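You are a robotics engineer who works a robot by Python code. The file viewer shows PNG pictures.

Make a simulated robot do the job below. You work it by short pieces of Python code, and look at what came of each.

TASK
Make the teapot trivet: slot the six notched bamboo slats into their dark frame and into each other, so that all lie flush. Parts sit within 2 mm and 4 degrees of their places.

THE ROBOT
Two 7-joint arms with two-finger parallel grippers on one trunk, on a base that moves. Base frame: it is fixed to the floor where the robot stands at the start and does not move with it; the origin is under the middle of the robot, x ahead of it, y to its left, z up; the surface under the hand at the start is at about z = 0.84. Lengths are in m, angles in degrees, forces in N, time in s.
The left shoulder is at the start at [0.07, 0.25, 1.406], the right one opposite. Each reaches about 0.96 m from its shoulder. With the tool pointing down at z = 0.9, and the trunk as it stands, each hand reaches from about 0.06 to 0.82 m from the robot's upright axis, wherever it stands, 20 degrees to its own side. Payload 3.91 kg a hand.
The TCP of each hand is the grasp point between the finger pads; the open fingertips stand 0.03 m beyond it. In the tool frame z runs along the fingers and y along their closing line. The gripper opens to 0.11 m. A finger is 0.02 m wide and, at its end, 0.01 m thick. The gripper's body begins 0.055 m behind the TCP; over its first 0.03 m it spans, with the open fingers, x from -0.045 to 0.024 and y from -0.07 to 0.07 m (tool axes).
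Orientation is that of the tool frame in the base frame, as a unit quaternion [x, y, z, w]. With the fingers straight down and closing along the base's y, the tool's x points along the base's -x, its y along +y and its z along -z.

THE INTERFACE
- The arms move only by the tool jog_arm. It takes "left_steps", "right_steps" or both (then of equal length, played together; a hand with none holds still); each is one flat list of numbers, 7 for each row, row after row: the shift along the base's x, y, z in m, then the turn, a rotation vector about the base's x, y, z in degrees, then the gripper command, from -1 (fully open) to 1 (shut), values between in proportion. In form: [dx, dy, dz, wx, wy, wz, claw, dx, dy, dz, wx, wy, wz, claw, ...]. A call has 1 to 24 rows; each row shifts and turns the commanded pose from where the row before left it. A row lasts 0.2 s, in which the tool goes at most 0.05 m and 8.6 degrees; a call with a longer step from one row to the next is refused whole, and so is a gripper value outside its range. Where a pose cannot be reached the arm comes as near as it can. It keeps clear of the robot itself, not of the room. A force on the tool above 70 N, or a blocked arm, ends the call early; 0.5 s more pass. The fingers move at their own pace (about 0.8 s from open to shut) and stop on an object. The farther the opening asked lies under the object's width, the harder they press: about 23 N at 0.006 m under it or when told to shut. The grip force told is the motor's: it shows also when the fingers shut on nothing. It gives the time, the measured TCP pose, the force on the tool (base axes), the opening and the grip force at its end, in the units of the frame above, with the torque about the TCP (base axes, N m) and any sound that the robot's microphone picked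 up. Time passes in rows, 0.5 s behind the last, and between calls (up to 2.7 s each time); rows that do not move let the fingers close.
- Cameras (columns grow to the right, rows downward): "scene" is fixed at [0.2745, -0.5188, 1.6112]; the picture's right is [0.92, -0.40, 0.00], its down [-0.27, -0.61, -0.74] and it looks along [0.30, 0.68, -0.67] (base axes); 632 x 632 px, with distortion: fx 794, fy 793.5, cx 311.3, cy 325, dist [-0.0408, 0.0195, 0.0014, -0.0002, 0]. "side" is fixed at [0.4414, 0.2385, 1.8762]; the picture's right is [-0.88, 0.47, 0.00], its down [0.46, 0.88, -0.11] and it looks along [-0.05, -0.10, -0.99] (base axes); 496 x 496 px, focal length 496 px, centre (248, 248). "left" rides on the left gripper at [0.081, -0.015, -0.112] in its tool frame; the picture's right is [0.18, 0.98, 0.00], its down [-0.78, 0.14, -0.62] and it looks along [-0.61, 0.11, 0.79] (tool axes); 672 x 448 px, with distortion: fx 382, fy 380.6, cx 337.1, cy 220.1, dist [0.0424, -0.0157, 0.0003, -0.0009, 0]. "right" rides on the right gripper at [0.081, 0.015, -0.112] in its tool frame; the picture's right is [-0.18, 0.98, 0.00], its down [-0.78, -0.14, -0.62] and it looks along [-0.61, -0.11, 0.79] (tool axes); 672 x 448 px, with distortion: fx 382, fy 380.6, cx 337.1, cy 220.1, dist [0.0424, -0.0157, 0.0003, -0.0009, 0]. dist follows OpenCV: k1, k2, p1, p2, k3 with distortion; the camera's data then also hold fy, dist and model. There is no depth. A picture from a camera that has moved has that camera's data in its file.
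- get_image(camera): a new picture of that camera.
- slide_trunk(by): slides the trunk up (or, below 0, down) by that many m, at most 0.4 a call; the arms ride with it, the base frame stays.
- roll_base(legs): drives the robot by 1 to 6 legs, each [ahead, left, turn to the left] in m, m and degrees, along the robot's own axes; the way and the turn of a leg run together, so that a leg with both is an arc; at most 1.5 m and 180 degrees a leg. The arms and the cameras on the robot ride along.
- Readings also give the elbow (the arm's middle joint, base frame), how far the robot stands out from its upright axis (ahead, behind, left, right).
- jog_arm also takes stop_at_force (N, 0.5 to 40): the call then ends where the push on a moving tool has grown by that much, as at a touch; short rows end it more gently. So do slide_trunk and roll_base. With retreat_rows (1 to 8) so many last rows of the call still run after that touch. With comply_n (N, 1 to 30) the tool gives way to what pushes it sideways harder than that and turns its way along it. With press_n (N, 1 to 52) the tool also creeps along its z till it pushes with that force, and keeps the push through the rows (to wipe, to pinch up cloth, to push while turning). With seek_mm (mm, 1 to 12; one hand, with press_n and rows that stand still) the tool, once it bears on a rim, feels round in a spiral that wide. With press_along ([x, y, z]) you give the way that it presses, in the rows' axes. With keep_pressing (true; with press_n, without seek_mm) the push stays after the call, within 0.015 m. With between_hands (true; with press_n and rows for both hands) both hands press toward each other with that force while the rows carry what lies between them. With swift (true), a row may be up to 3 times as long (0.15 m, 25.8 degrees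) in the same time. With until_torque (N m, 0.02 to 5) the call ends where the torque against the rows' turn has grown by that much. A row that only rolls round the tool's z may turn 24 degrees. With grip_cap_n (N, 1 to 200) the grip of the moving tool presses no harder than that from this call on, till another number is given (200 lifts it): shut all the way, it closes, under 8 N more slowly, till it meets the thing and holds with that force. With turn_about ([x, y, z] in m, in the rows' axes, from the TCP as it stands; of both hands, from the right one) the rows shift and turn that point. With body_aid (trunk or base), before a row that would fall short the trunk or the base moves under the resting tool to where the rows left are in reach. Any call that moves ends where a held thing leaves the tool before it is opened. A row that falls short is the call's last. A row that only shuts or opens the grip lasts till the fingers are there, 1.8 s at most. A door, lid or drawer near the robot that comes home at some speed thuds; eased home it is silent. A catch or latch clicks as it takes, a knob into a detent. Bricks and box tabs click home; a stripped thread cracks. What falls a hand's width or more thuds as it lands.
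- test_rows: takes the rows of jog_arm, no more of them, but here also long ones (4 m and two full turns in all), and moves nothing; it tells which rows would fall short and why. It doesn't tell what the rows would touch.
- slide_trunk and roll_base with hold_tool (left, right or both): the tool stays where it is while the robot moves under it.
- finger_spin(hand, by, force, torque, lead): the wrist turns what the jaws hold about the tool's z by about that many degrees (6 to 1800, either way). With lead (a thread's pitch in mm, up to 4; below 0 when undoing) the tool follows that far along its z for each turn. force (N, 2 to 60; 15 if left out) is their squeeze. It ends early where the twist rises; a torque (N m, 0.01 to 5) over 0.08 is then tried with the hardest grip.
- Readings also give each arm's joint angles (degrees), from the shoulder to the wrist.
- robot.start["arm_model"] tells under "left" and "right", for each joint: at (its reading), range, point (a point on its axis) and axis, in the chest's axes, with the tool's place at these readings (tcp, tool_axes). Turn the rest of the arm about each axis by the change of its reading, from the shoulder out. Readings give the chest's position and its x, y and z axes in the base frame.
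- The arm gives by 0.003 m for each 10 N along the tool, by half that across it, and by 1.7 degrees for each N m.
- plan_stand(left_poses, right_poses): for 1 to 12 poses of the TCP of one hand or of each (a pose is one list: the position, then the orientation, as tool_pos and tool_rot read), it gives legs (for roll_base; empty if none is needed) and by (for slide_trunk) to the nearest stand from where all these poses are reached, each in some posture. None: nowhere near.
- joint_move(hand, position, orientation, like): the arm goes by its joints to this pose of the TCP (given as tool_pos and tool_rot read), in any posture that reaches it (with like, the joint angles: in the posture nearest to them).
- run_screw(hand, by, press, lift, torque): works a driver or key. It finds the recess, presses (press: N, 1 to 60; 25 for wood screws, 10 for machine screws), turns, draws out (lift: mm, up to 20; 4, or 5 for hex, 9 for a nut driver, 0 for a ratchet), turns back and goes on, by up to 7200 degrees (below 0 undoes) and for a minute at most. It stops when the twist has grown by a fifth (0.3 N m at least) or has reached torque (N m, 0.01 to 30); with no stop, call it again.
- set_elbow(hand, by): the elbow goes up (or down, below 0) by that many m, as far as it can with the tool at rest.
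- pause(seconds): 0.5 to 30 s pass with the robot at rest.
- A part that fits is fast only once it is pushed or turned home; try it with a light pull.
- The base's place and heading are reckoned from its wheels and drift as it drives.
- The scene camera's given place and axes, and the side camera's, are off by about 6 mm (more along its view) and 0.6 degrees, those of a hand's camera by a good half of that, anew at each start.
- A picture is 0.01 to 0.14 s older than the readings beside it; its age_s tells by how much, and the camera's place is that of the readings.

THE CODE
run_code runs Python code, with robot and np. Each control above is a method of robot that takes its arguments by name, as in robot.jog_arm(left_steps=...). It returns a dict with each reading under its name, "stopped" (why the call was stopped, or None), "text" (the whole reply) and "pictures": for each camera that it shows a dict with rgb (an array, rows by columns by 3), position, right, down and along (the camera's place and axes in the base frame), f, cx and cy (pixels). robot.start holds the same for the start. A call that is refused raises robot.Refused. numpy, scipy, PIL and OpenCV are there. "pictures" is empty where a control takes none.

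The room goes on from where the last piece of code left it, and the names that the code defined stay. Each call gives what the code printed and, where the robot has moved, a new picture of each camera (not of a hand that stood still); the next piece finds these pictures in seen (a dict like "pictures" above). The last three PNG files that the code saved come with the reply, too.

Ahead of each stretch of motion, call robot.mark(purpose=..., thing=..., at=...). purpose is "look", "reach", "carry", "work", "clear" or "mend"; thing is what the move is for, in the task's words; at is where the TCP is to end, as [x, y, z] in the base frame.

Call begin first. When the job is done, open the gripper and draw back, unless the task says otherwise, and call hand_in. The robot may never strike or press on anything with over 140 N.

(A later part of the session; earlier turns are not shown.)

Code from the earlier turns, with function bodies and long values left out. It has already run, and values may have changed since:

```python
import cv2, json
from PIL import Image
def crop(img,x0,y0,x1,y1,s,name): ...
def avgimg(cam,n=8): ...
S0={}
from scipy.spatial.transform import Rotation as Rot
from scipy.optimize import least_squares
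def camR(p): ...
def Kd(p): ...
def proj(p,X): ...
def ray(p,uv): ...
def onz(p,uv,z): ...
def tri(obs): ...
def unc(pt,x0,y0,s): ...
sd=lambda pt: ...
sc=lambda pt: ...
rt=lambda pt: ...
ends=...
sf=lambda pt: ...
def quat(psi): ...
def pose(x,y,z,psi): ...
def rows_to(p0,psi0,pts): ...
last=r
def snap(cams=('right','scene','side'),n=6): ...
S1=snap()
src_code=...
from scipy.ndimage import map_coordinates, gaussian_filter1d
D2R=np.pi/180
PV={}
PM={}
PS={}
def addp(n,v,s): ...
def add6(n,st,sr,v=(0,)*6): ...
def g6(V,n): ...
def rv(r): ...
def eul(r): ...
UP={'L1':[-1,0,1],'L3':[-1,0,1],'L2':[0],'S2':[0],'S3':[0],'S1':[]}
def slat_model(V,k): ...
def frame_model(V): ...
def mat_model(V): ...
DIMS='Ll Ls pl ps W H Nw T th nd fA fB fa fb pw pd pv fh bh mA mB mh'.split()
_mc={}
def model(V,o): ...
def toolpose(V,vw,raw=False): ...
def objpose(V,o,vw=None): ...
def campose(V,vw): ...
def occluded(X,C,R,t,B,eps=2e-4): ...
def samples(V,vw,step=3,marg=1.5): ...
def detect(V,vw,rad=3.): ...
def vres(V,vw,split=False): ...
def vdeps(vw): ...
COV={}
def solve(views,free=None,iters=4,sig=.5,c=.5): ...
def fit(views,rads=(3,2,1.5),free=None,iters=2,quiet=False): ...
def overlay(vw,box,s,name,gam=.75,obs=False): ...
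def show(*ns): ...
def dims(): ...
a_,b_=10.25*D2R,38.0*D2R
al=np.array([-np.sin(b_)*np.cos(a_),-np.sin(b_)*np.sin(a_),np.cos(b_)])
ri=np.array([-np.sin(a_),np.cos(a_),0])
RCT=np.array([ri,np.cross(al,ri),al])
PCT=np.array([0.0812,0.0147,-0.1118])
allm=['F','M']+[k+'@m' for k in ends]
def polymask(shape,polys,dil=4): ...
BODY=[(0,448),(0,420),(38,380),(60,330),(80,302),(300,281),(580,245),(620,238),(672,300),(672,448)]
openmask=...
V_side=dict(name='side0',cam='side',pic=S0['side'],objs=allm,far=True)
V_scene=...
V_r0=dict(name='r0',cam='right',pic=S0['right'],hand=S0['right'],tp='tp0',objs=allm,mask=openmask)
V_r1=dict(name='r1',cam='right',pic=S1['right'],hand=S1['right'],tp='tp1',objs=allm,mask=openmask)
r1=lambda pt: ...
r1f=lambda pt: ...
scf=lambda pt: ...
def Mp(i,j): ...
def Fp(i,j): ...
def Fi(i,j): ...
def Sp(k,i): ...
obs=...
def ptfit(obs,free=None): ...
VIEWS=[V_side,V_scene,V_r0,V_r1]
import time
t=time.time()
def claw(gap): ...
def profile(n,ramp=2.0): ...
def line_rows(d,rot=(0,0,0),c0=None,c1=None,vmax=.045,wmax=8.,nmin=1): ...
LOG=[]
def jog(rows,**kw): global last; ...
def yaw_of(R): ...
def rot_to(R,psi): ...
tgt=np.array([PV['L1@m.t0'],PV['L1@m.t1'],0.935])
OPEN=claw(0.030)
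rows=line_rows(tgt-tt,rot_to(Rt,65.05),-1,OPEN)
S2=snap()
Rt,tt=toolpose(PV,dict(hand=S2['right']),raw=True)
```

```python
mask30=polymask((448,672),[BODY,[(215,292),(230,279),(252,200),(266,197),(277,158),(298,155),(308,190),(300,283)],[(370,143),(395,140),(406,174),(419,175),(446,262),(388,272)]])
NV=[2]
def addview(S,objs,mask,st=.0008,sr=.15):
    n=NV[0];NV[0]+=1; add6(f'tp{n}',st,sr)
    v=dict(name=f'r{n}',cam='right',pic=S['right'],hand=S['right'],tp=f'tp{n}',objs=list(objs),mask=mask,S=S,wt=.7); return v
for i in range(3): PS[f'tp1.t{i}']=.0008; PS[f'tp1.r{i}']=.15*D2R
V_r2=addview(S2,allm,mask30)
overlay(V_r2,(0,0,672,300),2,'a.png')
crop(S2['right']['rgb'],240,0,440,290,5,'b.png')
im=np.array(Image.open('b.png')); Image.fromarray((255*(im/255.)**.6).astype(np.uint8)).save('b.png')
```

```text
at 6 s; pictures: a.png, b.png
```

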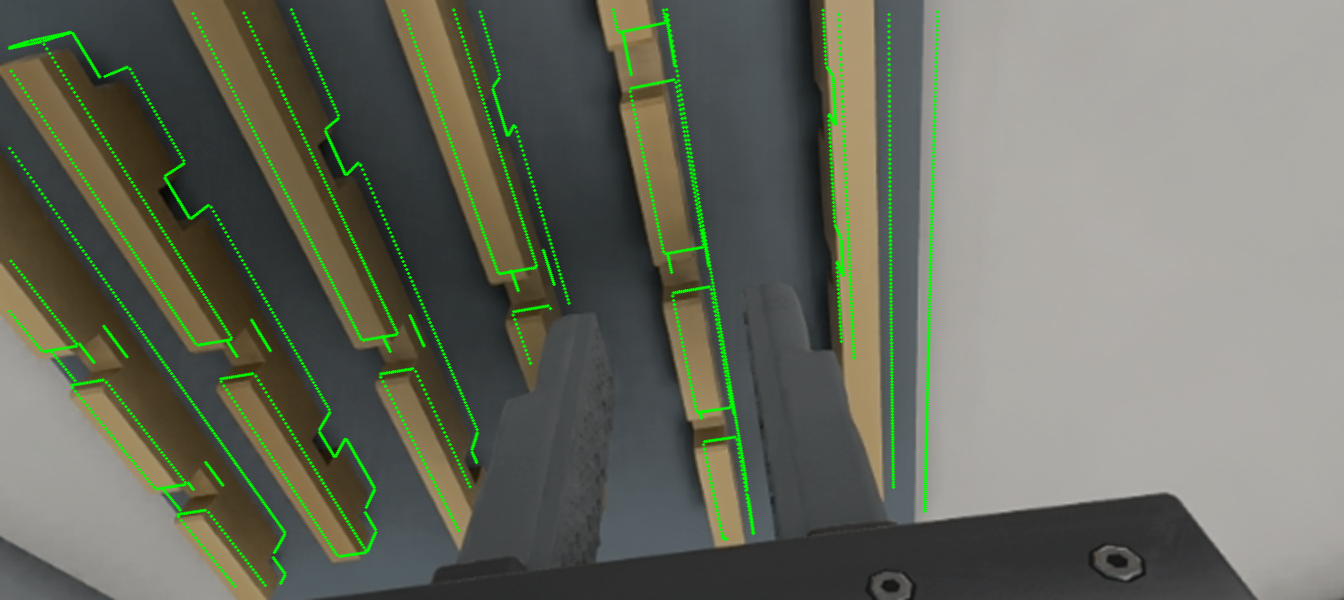

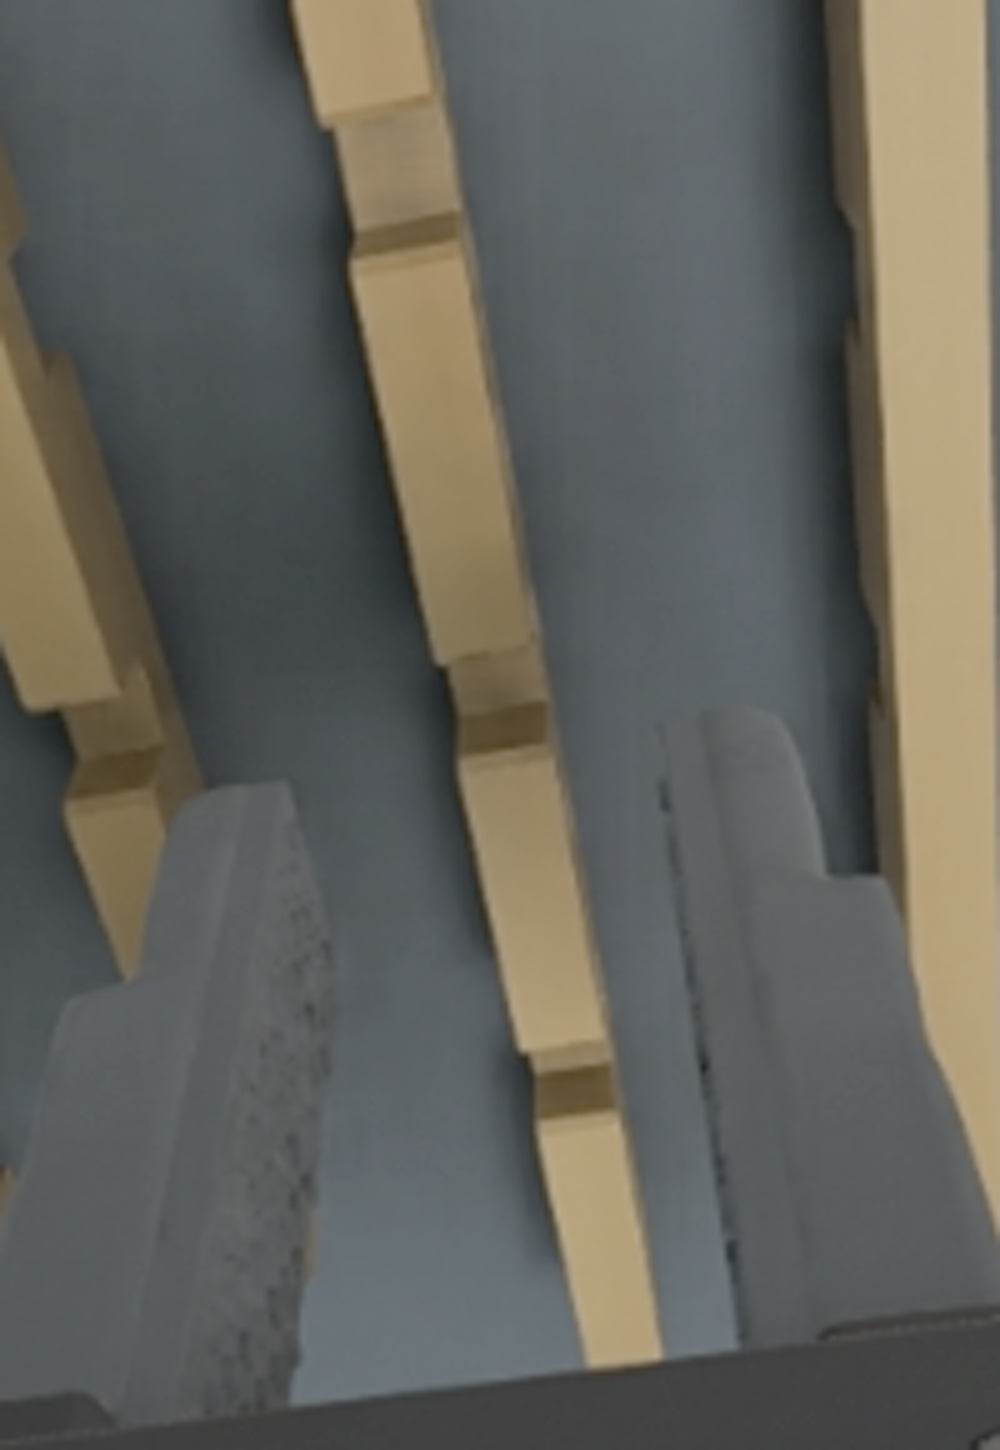

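```python
s=open('ba.py').read()
i0=s.index('def slat_model'); i1=s.index('def frame_model')
sm=s[i0:i1].replace("for i in range(4): E.append((c[i],c[(i+1)%4],'top'))",
"""for i in range(4):
            p0,p1=np.array(c[i],float),np.array(c[(i+1)%4],float)
            if i in (1,3) and abs(p0[0])<L/2-1e-4: p0[2]=p1[2]=-V['ch']
            E.append((p0,p1,'top'))""")
exec(sm); DIMS.append('ch'); addp('ch',.0009,.0003); _mc.clear()
fit([V_r2],(8,6,4,2),free=lambda n:n.startswith('tp2'))
VIEWS=[V_side,V_scene,V_r0,V_r1,V_r2]
V_r0['far']=V_r1['far']=True
fit(VIEWS,(2,2,1.5))
def rep(*extra):
    dims(); show('scene','side','right',*[v['tp'] for v in VIEWS if 'tp' in v and v['cam']=='right'],*extra); print({n:round(float(PV[n]),4) for n in PV if n.split('.')[-1] in('f','b','cx','cy')})
rep(*allm)
def intool(vw,o):
    Rt,t=toolpose(PV,vw); Rt=Rt@np.diag([-1.,1,-1]); R,p=objpose(PV,o,vw)
    return Rt.T@(p-t),Rot.from_matrix(Rt.T@R).as_euler('xyz')
print(intool(V_r2,'L1@m'))
overlay(V_r2,(0,0,672,300),2,'a.png')
def fingers(vw,gap,box,s,name):
    cam=campose(PV,vw); Rt,t=toolpose(PV,vw); x0,y0,x1,y1=box
    im=cv2.resize(vw['pic']['rgb'][y0:y1,x0:x1],None,fx=s,fy=s,interpolation=cv2.INTER_CUBIC); im=(255*np.clip(im/140.,0,1)**.8).astype(np.uint8)
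    for sg in (-1,1):
        c=np.array([(.01,sg*gap/2,-.045),(.01,sg*gap/2,.03),(-.01,sg*gap/2,.03),(-.01,sg*gap/2,-.045)])
        for a,b in zip(c[:-1],c[1:]):
            for u in proj(cam,(a+(b-a)*np.linspace(0,1,16)[:,None])@Rt.T+t): cv2.circle(im,tuple(int(round(a*8)) for a in (u-[x0,y0]+.5)*s-.5),10,(0,255,0),-1,cv2.LINE_AA,3)
    Image.fromarray(im).save(name)
fingers(V_r2,.0302,(230,130,450,300),5,'b.png'); fingers(V_r1,.11,(130,110,570,310),3,'c.png')
```

```text
[('r2', 1677, 0.28)]
[('side0', 968, 0.15), ('scene1', 1301, 0.13), ('r0', 763, 0.11), ('r1', 998, 0.11), ('r2', 1659, 0.18)]
{'Ll': 194.14, 'Ls': 154.7, 'pl': 49.77, 'ps': 39.84, 'W': 9.93, 'H': 22.44, 'Nw': 11.63, 'T': 9.42, 'th': 10.4, 'nd': 11.25, 'fA': 171.12, 'fB': 210.49, 'fa': 137.86, 'fb': 177.33, 'pw': 11.13, 'pd': 9.37, 'pv': 8.91, 'fh': 18.19, 'bh': 9.84, 'mA': 248.89, 'mB': 258.57, 'mh': 6.71, 'ch': 1.15}
scene [0.6  5.01 1.5 ] [-0.35 -0.29  0.52] +- [2.66, 2.29, 2.62]
side [ 3.01  5.64 -3.86] [0.19 0.02 0.04] +- [2.58, 2.26, 3.05]
right [-0.29  0.25  0.83] [-0.05  0.07 -0.03] +- [1.18, 1.29, 2.13]
tp0 [2.45 2.19 0.79] [-0.01  0.03  0.04] +- [1.11, 1.03, 0.62]
tp1 [ 0.05 -0.42 -0.46] [ 0.04 -0.06 -0.06] +- [0.75, 0.75, 0.56]
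tp2 [-0.34 -0.07 -0.1 ] [-0.01 -0.03  0.04] +- [0.77, 0.77, 0.61]
F [434.72 362.89 868.84] [ 0.    0.   -0.01] +- [1.38, 1.25, 2.27]
M [604.25 -51.23 846.4 ] [ 0.    0.   65.09] +- [1.2, 1.1, 2.28]
S1@m [508.24  -0.25   0.  ] [ 0.   0.  65.1] +- [1.11, 1.07, 0.0]
L1@m [545.51 -27.85   0.  ] [ 0.   0.  65.1] +- [1.14, 1.07, 0.0]
S2@m [582.69 -47.85   0.  ] [ 0.   0.  65.1] +- [1.18, 1.09, 0.0]
L2@m [625.6  -54.68   0.  ] [ 0.    0.   65.11] +- [1.2, 1.12, 0.0]
S3@m [662.05 -78.76   0.  ] [ 0.    0.   65.12] +- [1.27, 1.17, 0.0]
L3@m [ 696.32 -100.6     0.  ] [ 0.    0.   65.12] +- [1.33, 1.24, 0.0]
{'scene.f': 0.0006, 'scene.b': 0.1365, 'scene.cx': -0.262, 'scene.cy': -0.2252, 'side.f': 0.0002, 'side.b': 0.0965, 'side.cx': -0.2123, 'side.cy': -0.3077, 'right.f': -0.0006, 'right.b': 0.0572, 'right.cx': -0.5514, 'right.cy': -0.1735}
(array([ 0.0059,  0.    , -0.0682]), array([-0.0056,  0.0002,  0.0024]))
at 6 s; pictures: a.png, b.png, c.png
```

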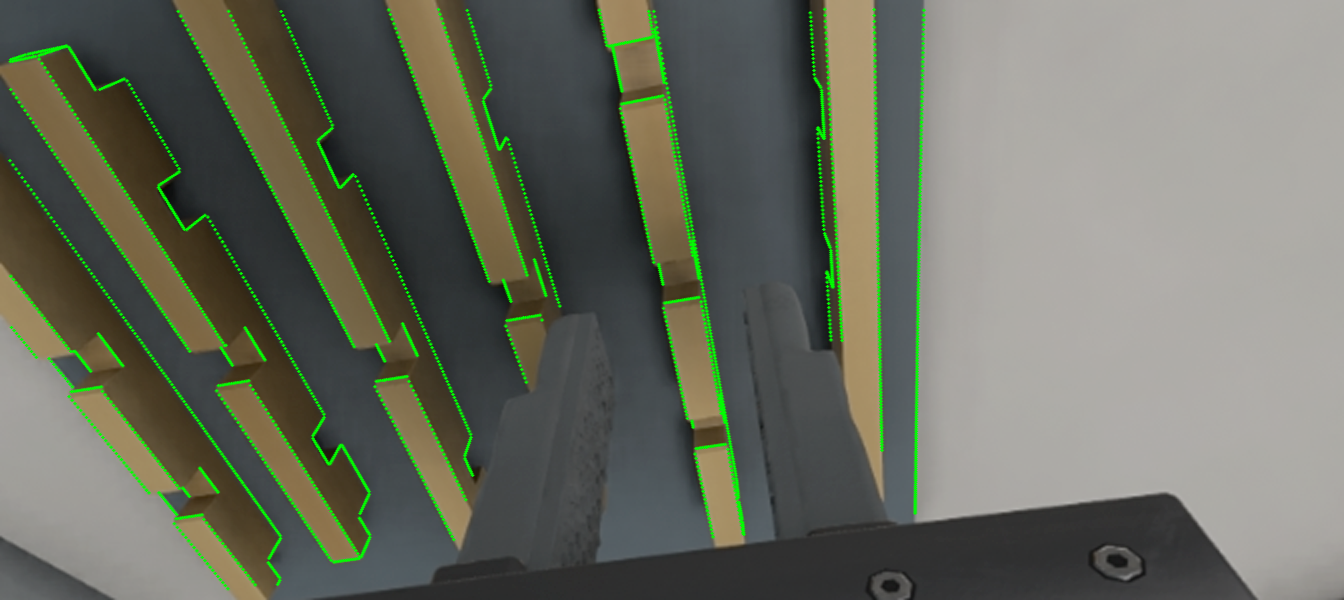

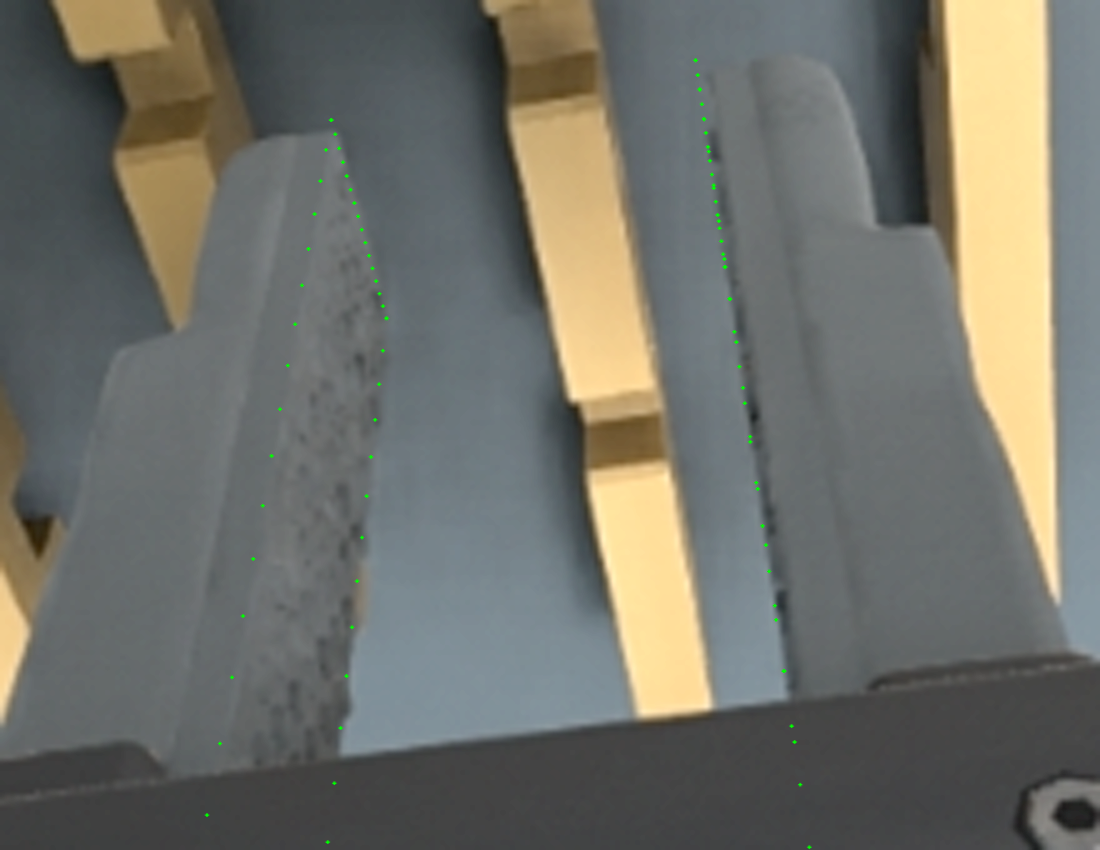

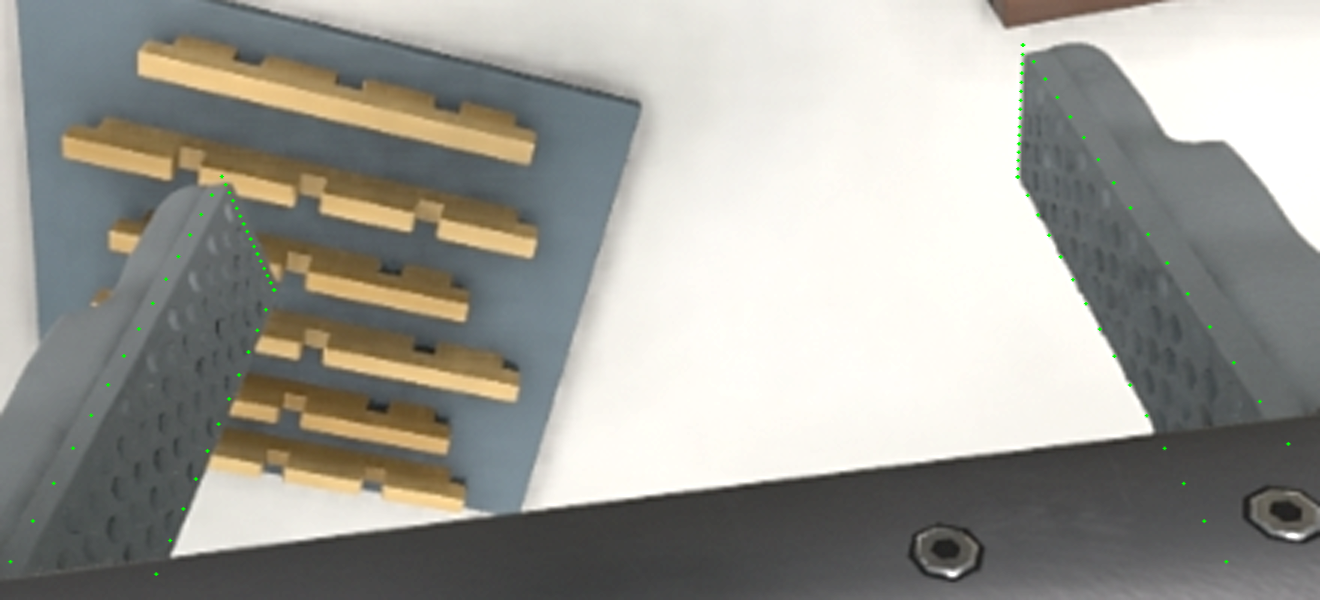

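```python
overlay(V_r2,(0,10,200,190),6,'a.png',gam=.55)
def bright(vw,box,s,name,gam=.6):
    x0,y0,x1,y1=box; im=cv2.resize(vw['pic']['rgb'][y0:y1,x0:x1],None,fx=s,fy=s,interpolation=cv2.INTER_CUBIC)
    Image.fromarray((255*np.clip(im/200.,0,1)**gam).astype(np.uint8)).save(name)
bright(V_r2,(0,10,200,190),6,'b.png')
overlay(V_r2,(60,170,260,310),6,'c.png',gam=.55)
```

```text
at 6 s; pictures: a.png, b.png, c.png
```

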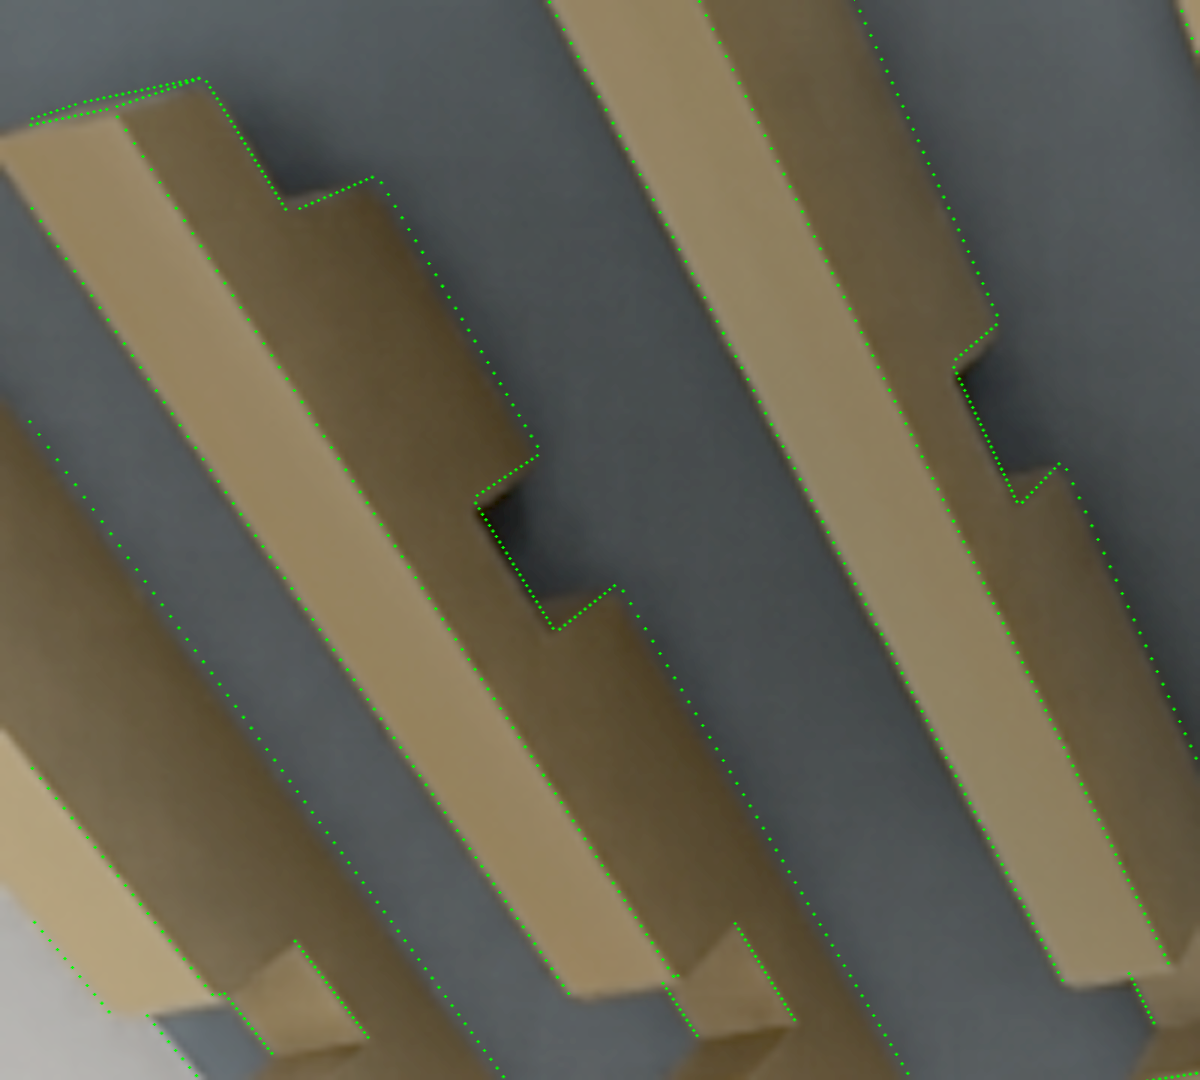

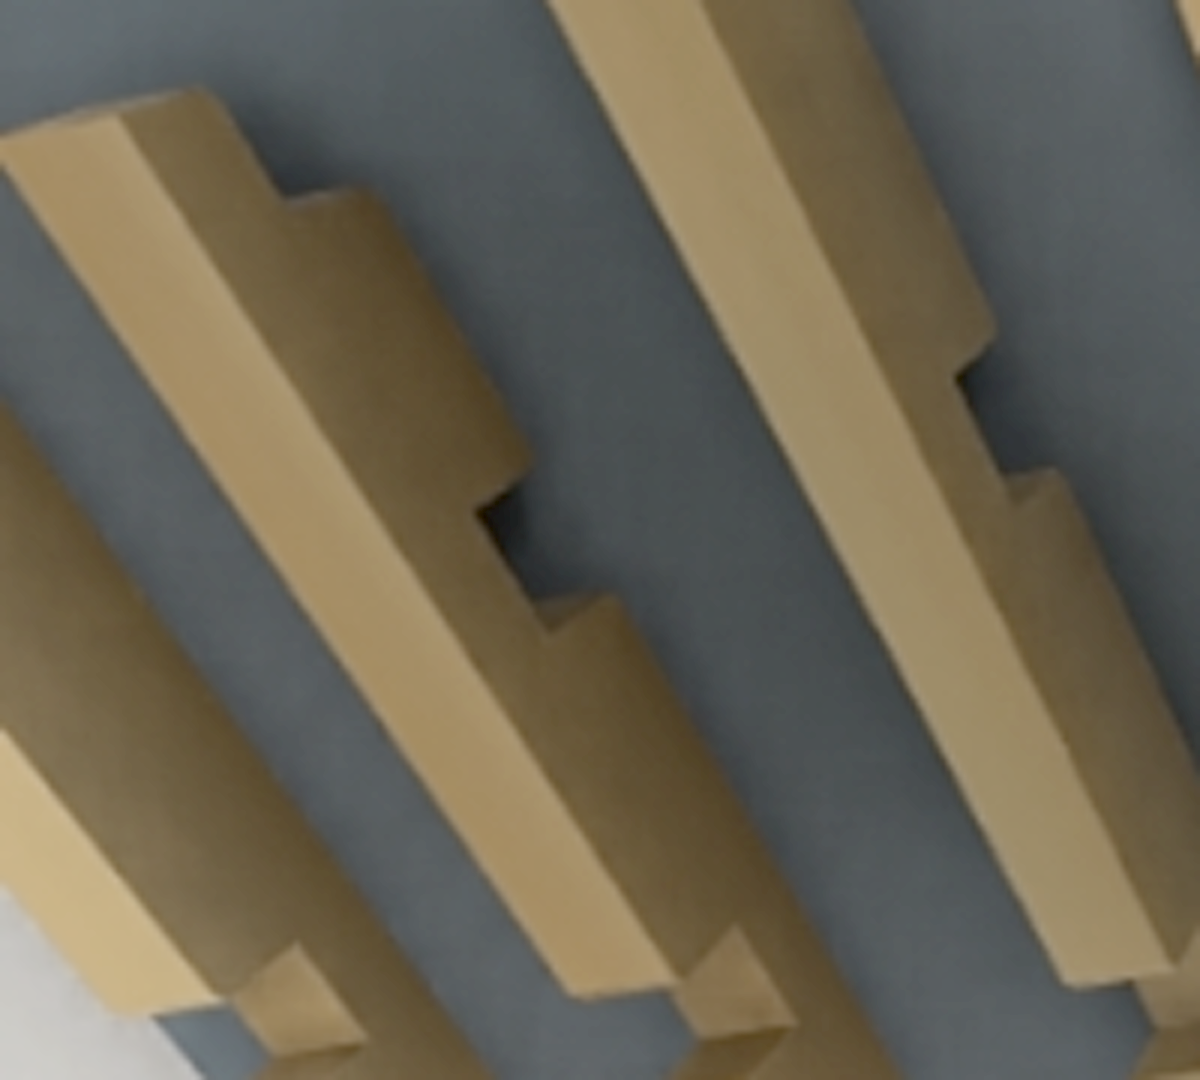

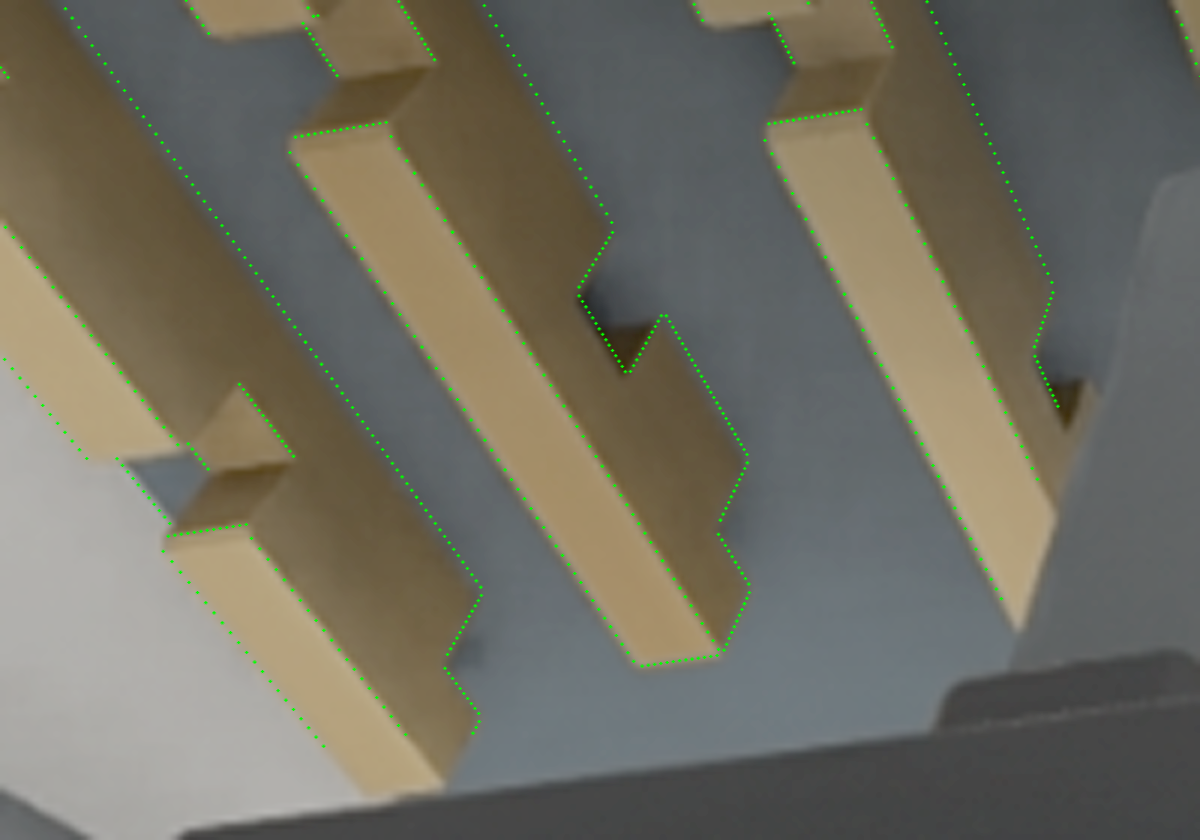

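```python
FL=np.diag([-1.,1,-1])
def grasp(vw,k,off=0.,depth=.015):
    Rt,t=toolpose(PV,vw); R,p=objpose(PV,k+'@m')
    tgt=p+R@[off,0,depth]; rot=Rot.from_matrix(R@FL@Rt.T).as_rotvec(degrees=True)
    print('grasp delta',np.round((tgt-t)*1000,1),np.round(rot,2))
    rows=line_rows(tgt-t,rot,OPEN,vmax=.022,nmin=4)+[[0]*6+[OPEN],[0]*6+[1]]
    jog(rows); return tgt
g=grasp(V_r2,'L1')
S3=snap(('right',))
Rt,tt=toolpose(PV,dict(hand=S3['right']),raw=True); print(g,tt,yaw_of(Rt))
crop(S3['right']['rgb'],0,0,672,300,2,'a.png')
```

```text
grasp delta [  2.1   5.5 -53.2] [-0.15 -0.29  0.14]
stopped: None | clock: 7.3 ; right_tool_pos: [0.5444, -0.0276, 0.8841] ; right_tool_rot: [-0.538, 0.843, -0.001, -0.001] ; right_force: [-0.2, -0.3, 1.0] ; right_mean force: [0.37, -0.05, -0.07] ; right_ft_torque: [-0.01, 0.01, -0.02] ; right_finger_gap: 0.0095 ; right_gripper_force: 23.3 ; right_joint angles: [77.7, 40.7, -124.8, 88.9, 78.1, -47.5, -9.0] ; right joints allow a turn about the tool's z of: [190.0, -160.0]
[ 0.5455 -0.0278  0.8838] [ 0.5444 -0.0266  0.8833] [-0.0275  0.0619 64.9402]
at 7 s; pictures: scene, right, side, a.png
```

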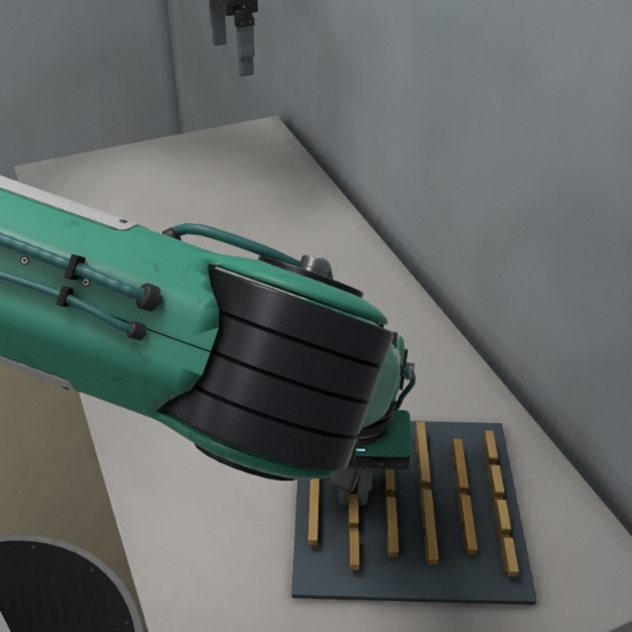

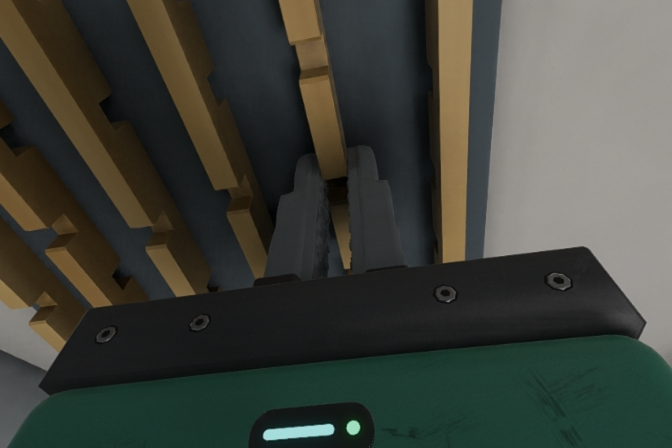

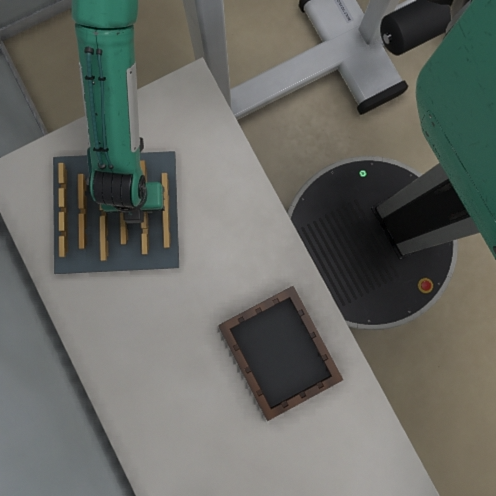

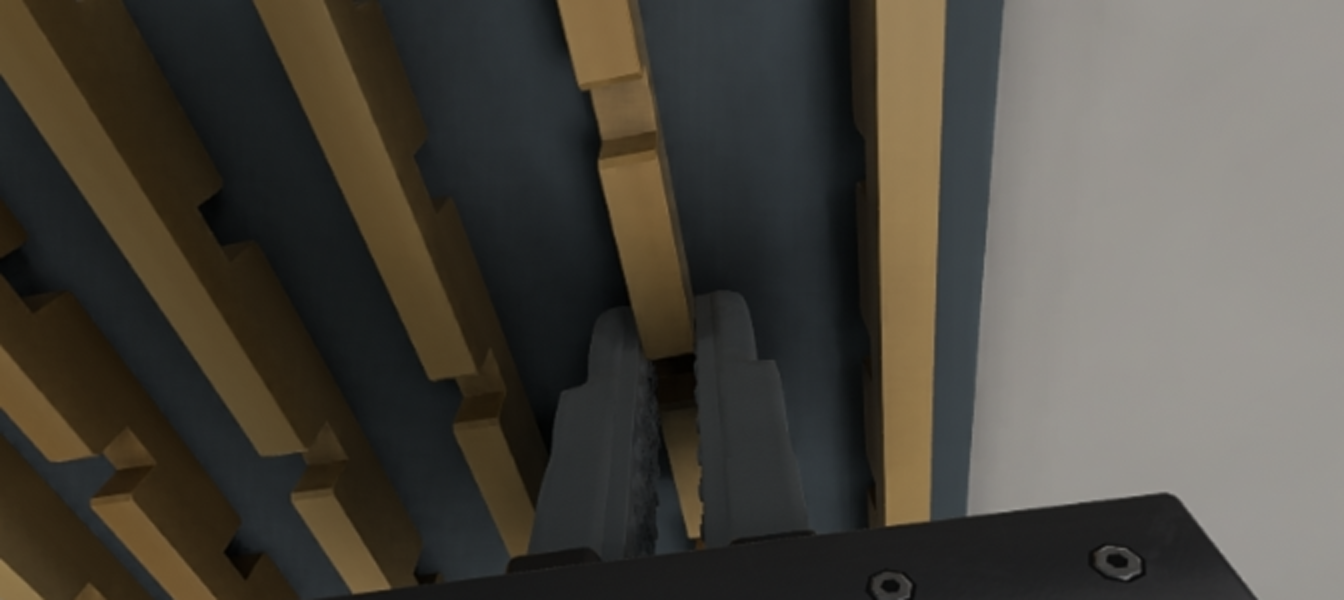

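```python
maskC=polymask((448,672),[BODY,[(252,290),(254,279),(266,276),(278,196),(293,192),(296,158),(312,153),(318,178),(329,186),(329,283)],[(351,146),(372,146),(379,179),(389,180),(408,266),(408,272),(354,275),(351,200)]],dil=3)
onmat=['S1','L1','S2','L2','S3','L3']
def gripfit(S,k,full=True):
    onmat.remove(k); t,r=g6(PV,k+'@m'); add6(k+'@g@m',(.0005,.0005,0),(0,0,.4),np.r_[t,r])
    v=addview(S,['M']+[j+'@m' for j in onmat]+[k+'@g@m'],maskC)
    fit([v],(7,5,3,2),free=lambda n:n.startswith(v['tp']+'.') or n.startswith(k+'@g'))
    VIEWS.append(v)
    if full: fit(VIEWS,(2,1.5))
    t,r=intool(v,k+'@g@m'); add6(k+'@h',(.0003,.0003,.0001),(.15,.1,.2),np.r_[t,r])
    show(v['tp'],k+'@m',k+'@g@m',k+'@h'); return v
V_r3=gripfit(S3,'L1'); rep('F','M')
overlay(V_r3,(0,0,672,340),2,'a.png')
```

```text
[('r3', 1489, 0.21)]
[('side0', 968, 0.15), ('scene1', 1296, 0.13), ('r0', 761, 0.11), ('r1', 999, 0.11), ('r2', 1661, 0.17), ('r3', 1389, 0.16)]
tp3 [ 0.35 -1.18  0.49] [ 0.    0.07 -0.01] +- [0.5, 0.51, 0.51]
L1@m [545.63 -28.19   0.  ] [ 0.    0.   65.19] +- [0.45, 0.45, 0.0]
L1@g@m [545.32 -27.71   0.  ] [ 0.    0.   65.17] +- [0.45, 0.44, 0.0]
L1@h [  0.32  -0.49 -15.39] [-0.03 -0.09  0.24] +- [0.0, 0.0, 0.0]
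{'Ll': 194.22, 'Ls': 154.77, 'pl': 49.8, 'ps': 39.87, 'W': 9.87, 'H': 22.51, 'Nw': 11.7, 'T': 9.3, 'th': 10.45, 'nd': 11.26, 'fA': 171.31, 'fB': 210.7, 'fa': 138.02, 'fb': 177.56, 'pw': 11.2, 'pd': 9.38, 'pv': 8.91, 'fh': 18.32, 'bh': 9.8, 'mA': 249.17, 'mB': 258.78, 'mh': 6.68, 'ch': 1.15}
scene [1.44 3.83 1.39] [-0.36 -0.21  0.57] +- [1.82, 1.81, 2.58]
side [ 2.9   5.05 -3.52] [0.19 0.01 0.14] +- [2.48, 2.13, 3.0]
right [ 0.6  -0.68  0.63] [-0.06 -0.    0.02] +- [0.73, 0.76, 2.12]
tp0 [3.29 2.24 0.71] [-0.02  0.03  0.06] +- [0.79, 0.81, 0.6]
tp1 [ 0.39 -0.18 -0.52] [ 0.03 -0.07 -0.04] +- [0.64, 0.63, 0.54]
tp2 [-0.61  0.56 -0.46] [ 0.01 -0.05  0.05] +- [0.5, 0.51, 0.47]
tp3 [ 0.35 -1.18  0.49] [ 0.    0.07 -0.01] +- [0.5, 0.51, 0.51]
F [434.12 362.64 868.5 ] [0.   0.   0.08] +- [1.15, 0.92, 2.21]
M [604.45 -51.48 845.91] [ 0.    0.   65.18] +- [0.49, 0.5, 2.21]
{'scene.f': 0.0005, 'scene.b': 0.1624, 'scene.cx': -0.2755, 'scene.cy': -0.2269, 'side.f': 0.0002, 'side.b': 0.1125, 'side.cx': -0.2096, 'side.cy': -0.307, 'right.f': 0.0001, 'right.b': 0.089, 'right.cx': -0.5659, 'right.cy': -0.1462}
at 7 s; pictures: a.png
```

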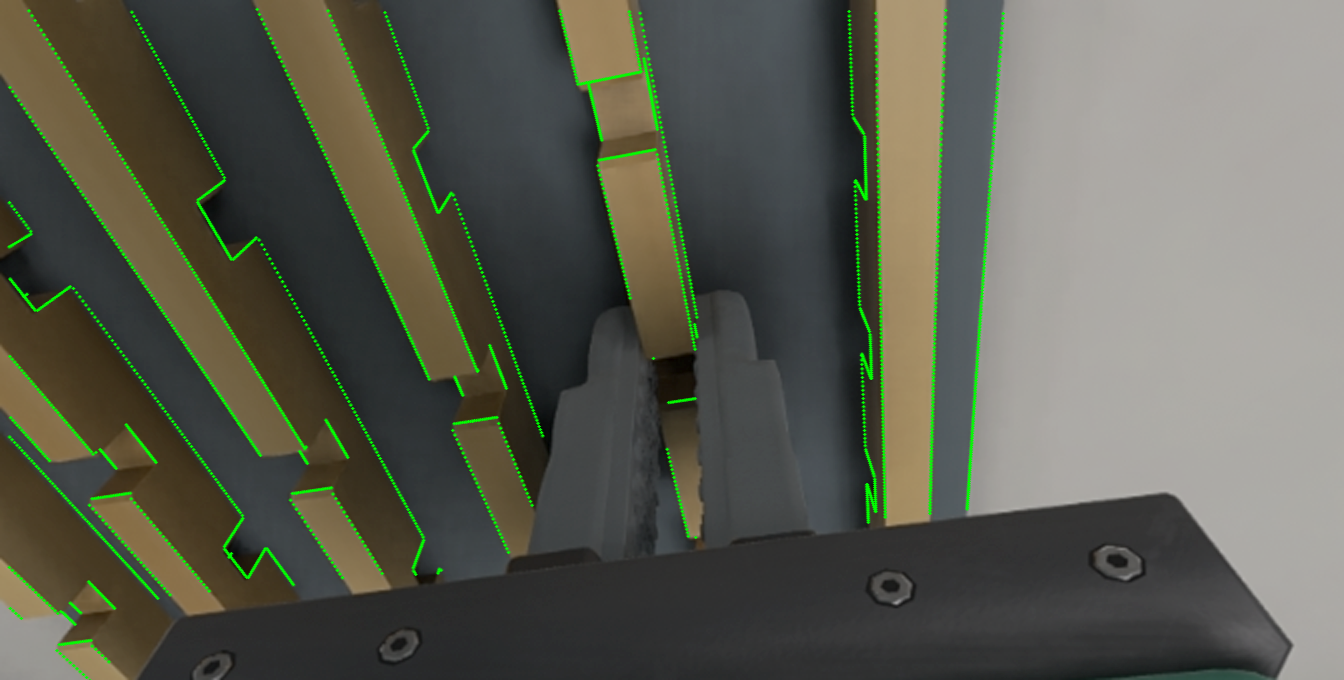

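```python
SLOT={'L1':(-1,0,90),'L3':(1,0,90),'S2':(0,1,0),'S3':(0,-1,0),'L2':(0,0,90),'S1':(0,0,0)}
FN=['F']
def slotpose(k):
    R,t=objpose(PV,FN[0]); i,j,a=SLOT[k]; return R@rv([0,0,a*D2R]),t+R@[i*PV['ps'],j*PV['pl'],0]
def tool_for(k,h):
    Rs,ts=slotpose(k); t,r=g6(PV,k+'@h'); Rt=Rs@eul(r).T
    return Rt@FL,ts+[0,0,h]-Rt@t
def sstep(x): x=np.clip(x,0,1); return x*x*(3-2*x)
def arc_rows(d,rot,up,c0,c1=None,n_up=3,lead=2,n_dn=3,trail=1,vmax=.046):
    d=np.array(d,float); mid=line_rows([d[0],d[1],0],rot,c0,c1,vmax=vmax,wmax=8.2); c1=c0 if c1 is None else c1
    rows=np.array([[0.]*6+[c0]]*lead+mid+[[0.]*6+[c1]]*trail)
    rows[:n_up,2]+=up*np.diff(sstep(np.arange(n_up+1)/n_up)); rows[-n_dn:,2]+=(d[2]-up)*np.diff(sstep(np.arange(n_dn+1)/n_dn))
    assert np.linalg.norm(rows[:,:3],axis=1).max()<.05 and len(rows)<=24,rows
    return rows.tolist()
NAME={'L1':'first outer long slat','L3':'second outer long slat','S2':'first outer short slat','S3':'second outer short slat','L2':'middle long slat','S1':'middle short slat'}
def carry(vw,k,h=.030):
    Rt,t=toolpose(PV,vw); Rg,tg=tool_for(k,h); rot=Rot.from_matrix(Rg@Rt.T).as_rotvec(degrees=True)
    rows=arc_rows(tg-t,rot,.048,1)
    tr=robot.test_rows(right_steps=[float(v) for r_ in rows for v in r_])['text']; print(tr,len(rows),tg,rot); assert 'every row' in tr
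    robot.mark(purpose="carry",thing=NAME[k],at=[float(v) for v in tool_for(k,0)[1]])
    jog(rows); return tg
g=carry(V_r3,'L1')
S4=snap()
Rt,tt=toolpose(PV,dict(hand=S4['right']),raw=True); print(g,tt,yaw_of(Rt))
V_r4=addview(S4,['F','L1@h'],maskC)
overlay(V_r4,(0,0,672,340),2,'a.png')
```

```text
every row is in reach 15 [0.3938 0.3623 0.9139] [ 0.      0.     24.9059]
stopped: stopped in row 13 (right hand): the held thing left the tool; the commanded pose is now the measured one | clock: 10.1 ; right_tool_pos: [0.4082, 0.3263, 0.931] ; right_tool_rot: [-0.692, 0.722, -0.002, 0.001] ; right_force: [-0.2, 0.6, 1.0] ; right_ft_torque: [0.0, -0.02, -0.03] ; right_finger_gap: 0.0 ; right_gripper_force: 18.2 ; right_joint angles: [75.9, 3.5, -119.8, 97.1, 69.5, -62.5, 15.0] ; right joints allow a turn about the tool's z of: [210.0, -190.0] ; stopped in row 13 (right hand): the held thing left the tool; the commanded pose is now the measured one
[0.3938 0.3623 0.9139] [0.4082 0.3269 0.9311] [-0.3479 -0.0965 87.5171]
at 10 s; pictures: scene, right, side, a.png
```

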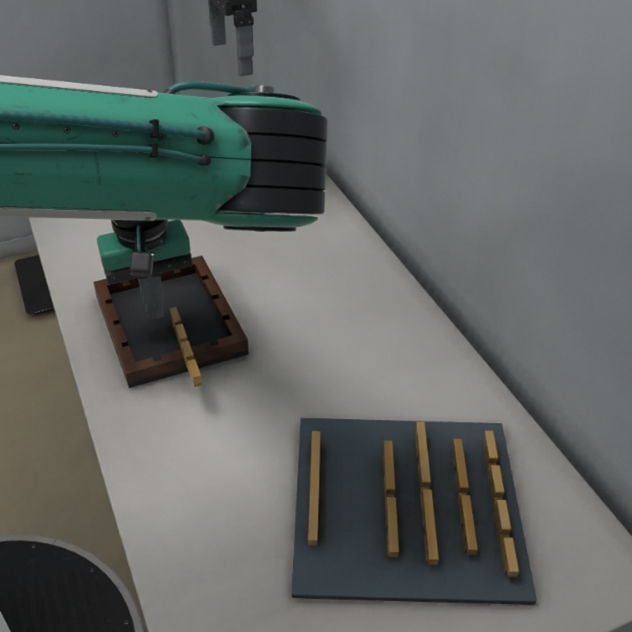

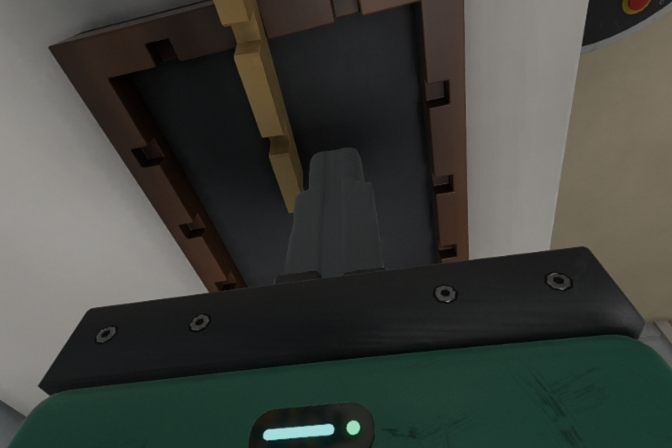

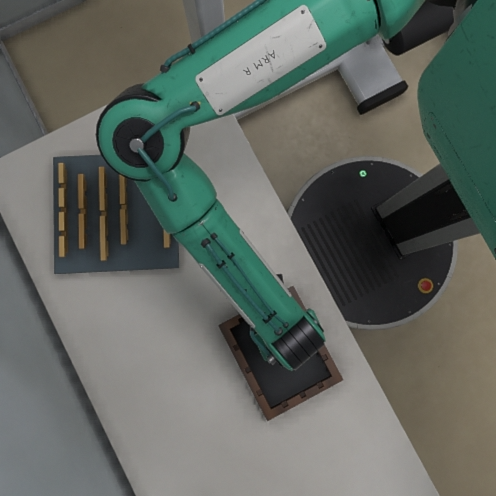

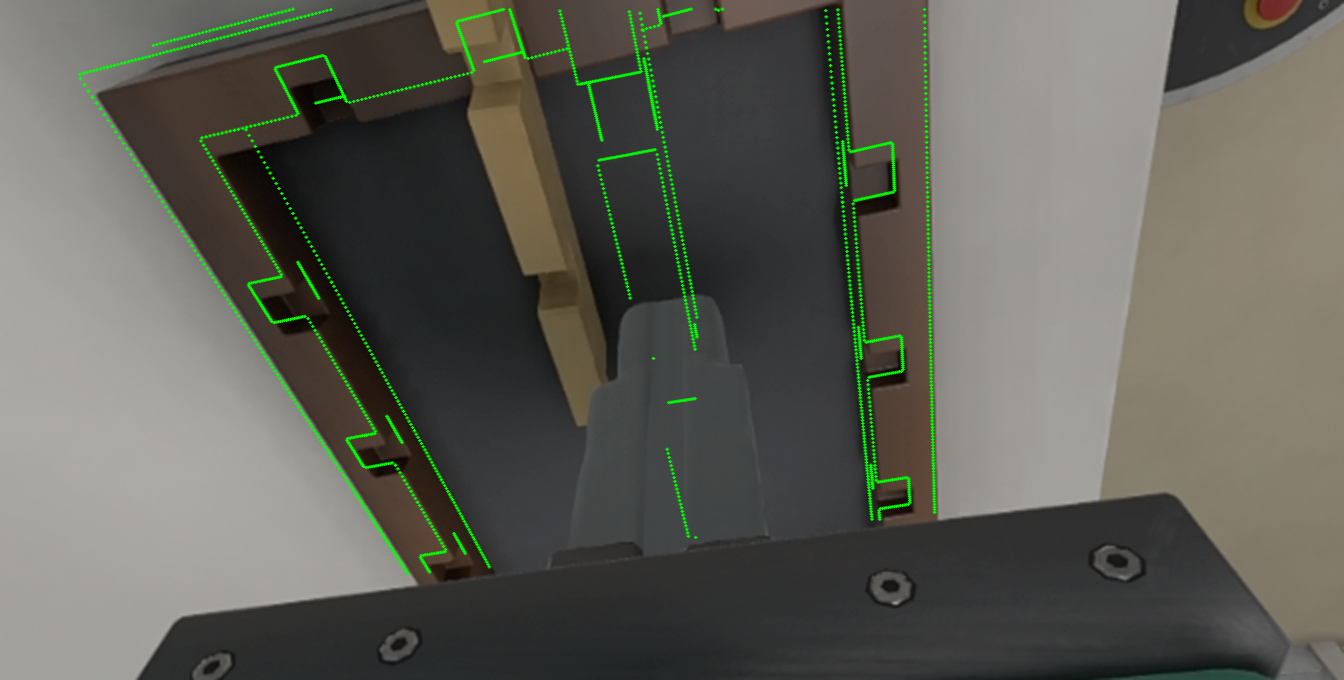

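```python
print(last['text'])
S4b=snap()
print(S4b['right']['position'],S4['right']['position'],np.abs(S4b['right']['rgbf']-S4['right']['rgbf']).mean())
V_s4=dict(name='scene4',cam='scene',pic=S4b['scene'],objs=['F','M']+[j+'@m' for j in onmat],far=True)
overlay(V_s4,(85,235,265,420),6,'a.png')
bright(V_r4,(150,0,450,240),4,'b.png')
bright(V_r3,(260,110,420,290),6,'c.png',.45)
```

```text
clock: 10.1
left_tool_pos: [0.6194, 0.5765, 1.1622]
left_tool_rot: [-0.001, 1.0, -0.003, -0.001]
left_force: [-0.3, -0.7, 0.3]
left_ft_torque: [-0.02, 0.0, -0.02]
left_finger_gap: 0.1101
left_gripper_force: 0.1
left_joint angles: [78.0, 51.3, -80.4, 94.4, 82.5, -90.7, 42.5]
left_elbow: [0.3305, 0.8062, 1.3543]
right_tool_pos: [0.4082, 0.3263, 0.931]
right_tool_rot: [-0.692, 0.722, -0.002, 0.001]
right_force: [-0.2, 0.6, 1.0]
right_ft_torque: [0.0, -0.02, -0.03]
right_finger_gap: 0.0
right_gripper_force: 18.2
right_joint angles: [75.9, 3.5, -119.8, 97.1, 69.5, -62.5, 15.0]
right_elbow: [0.4522, 0.0016, 1.299]
right joints allow a turn about the tool's z of: [210.0, -190.0]
trunk travel left (down, up): [-0.841, 0.099]
robot x, y, heading: [-0.0032, 0.2621, 0.3]
stands out: [0.677, 0.29, 0.632, 0.325]
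chest position: [0.0025, 0.262, 1.4058]
chest axes: [[1.0, 0.0009, -0.0039], [-0.0009, 1.0, -0.0029], [0.0039, 0.0029, 1.0]]
stopped in row 13 (right hand): the held thing left the tool; the commanded pose is now the measured one
[0.3893 0.2463 1.0427] [0.3893 0.2463 1.0427] 0.6280589
at 10 s; pictures: a.png, b.png, c.png
```

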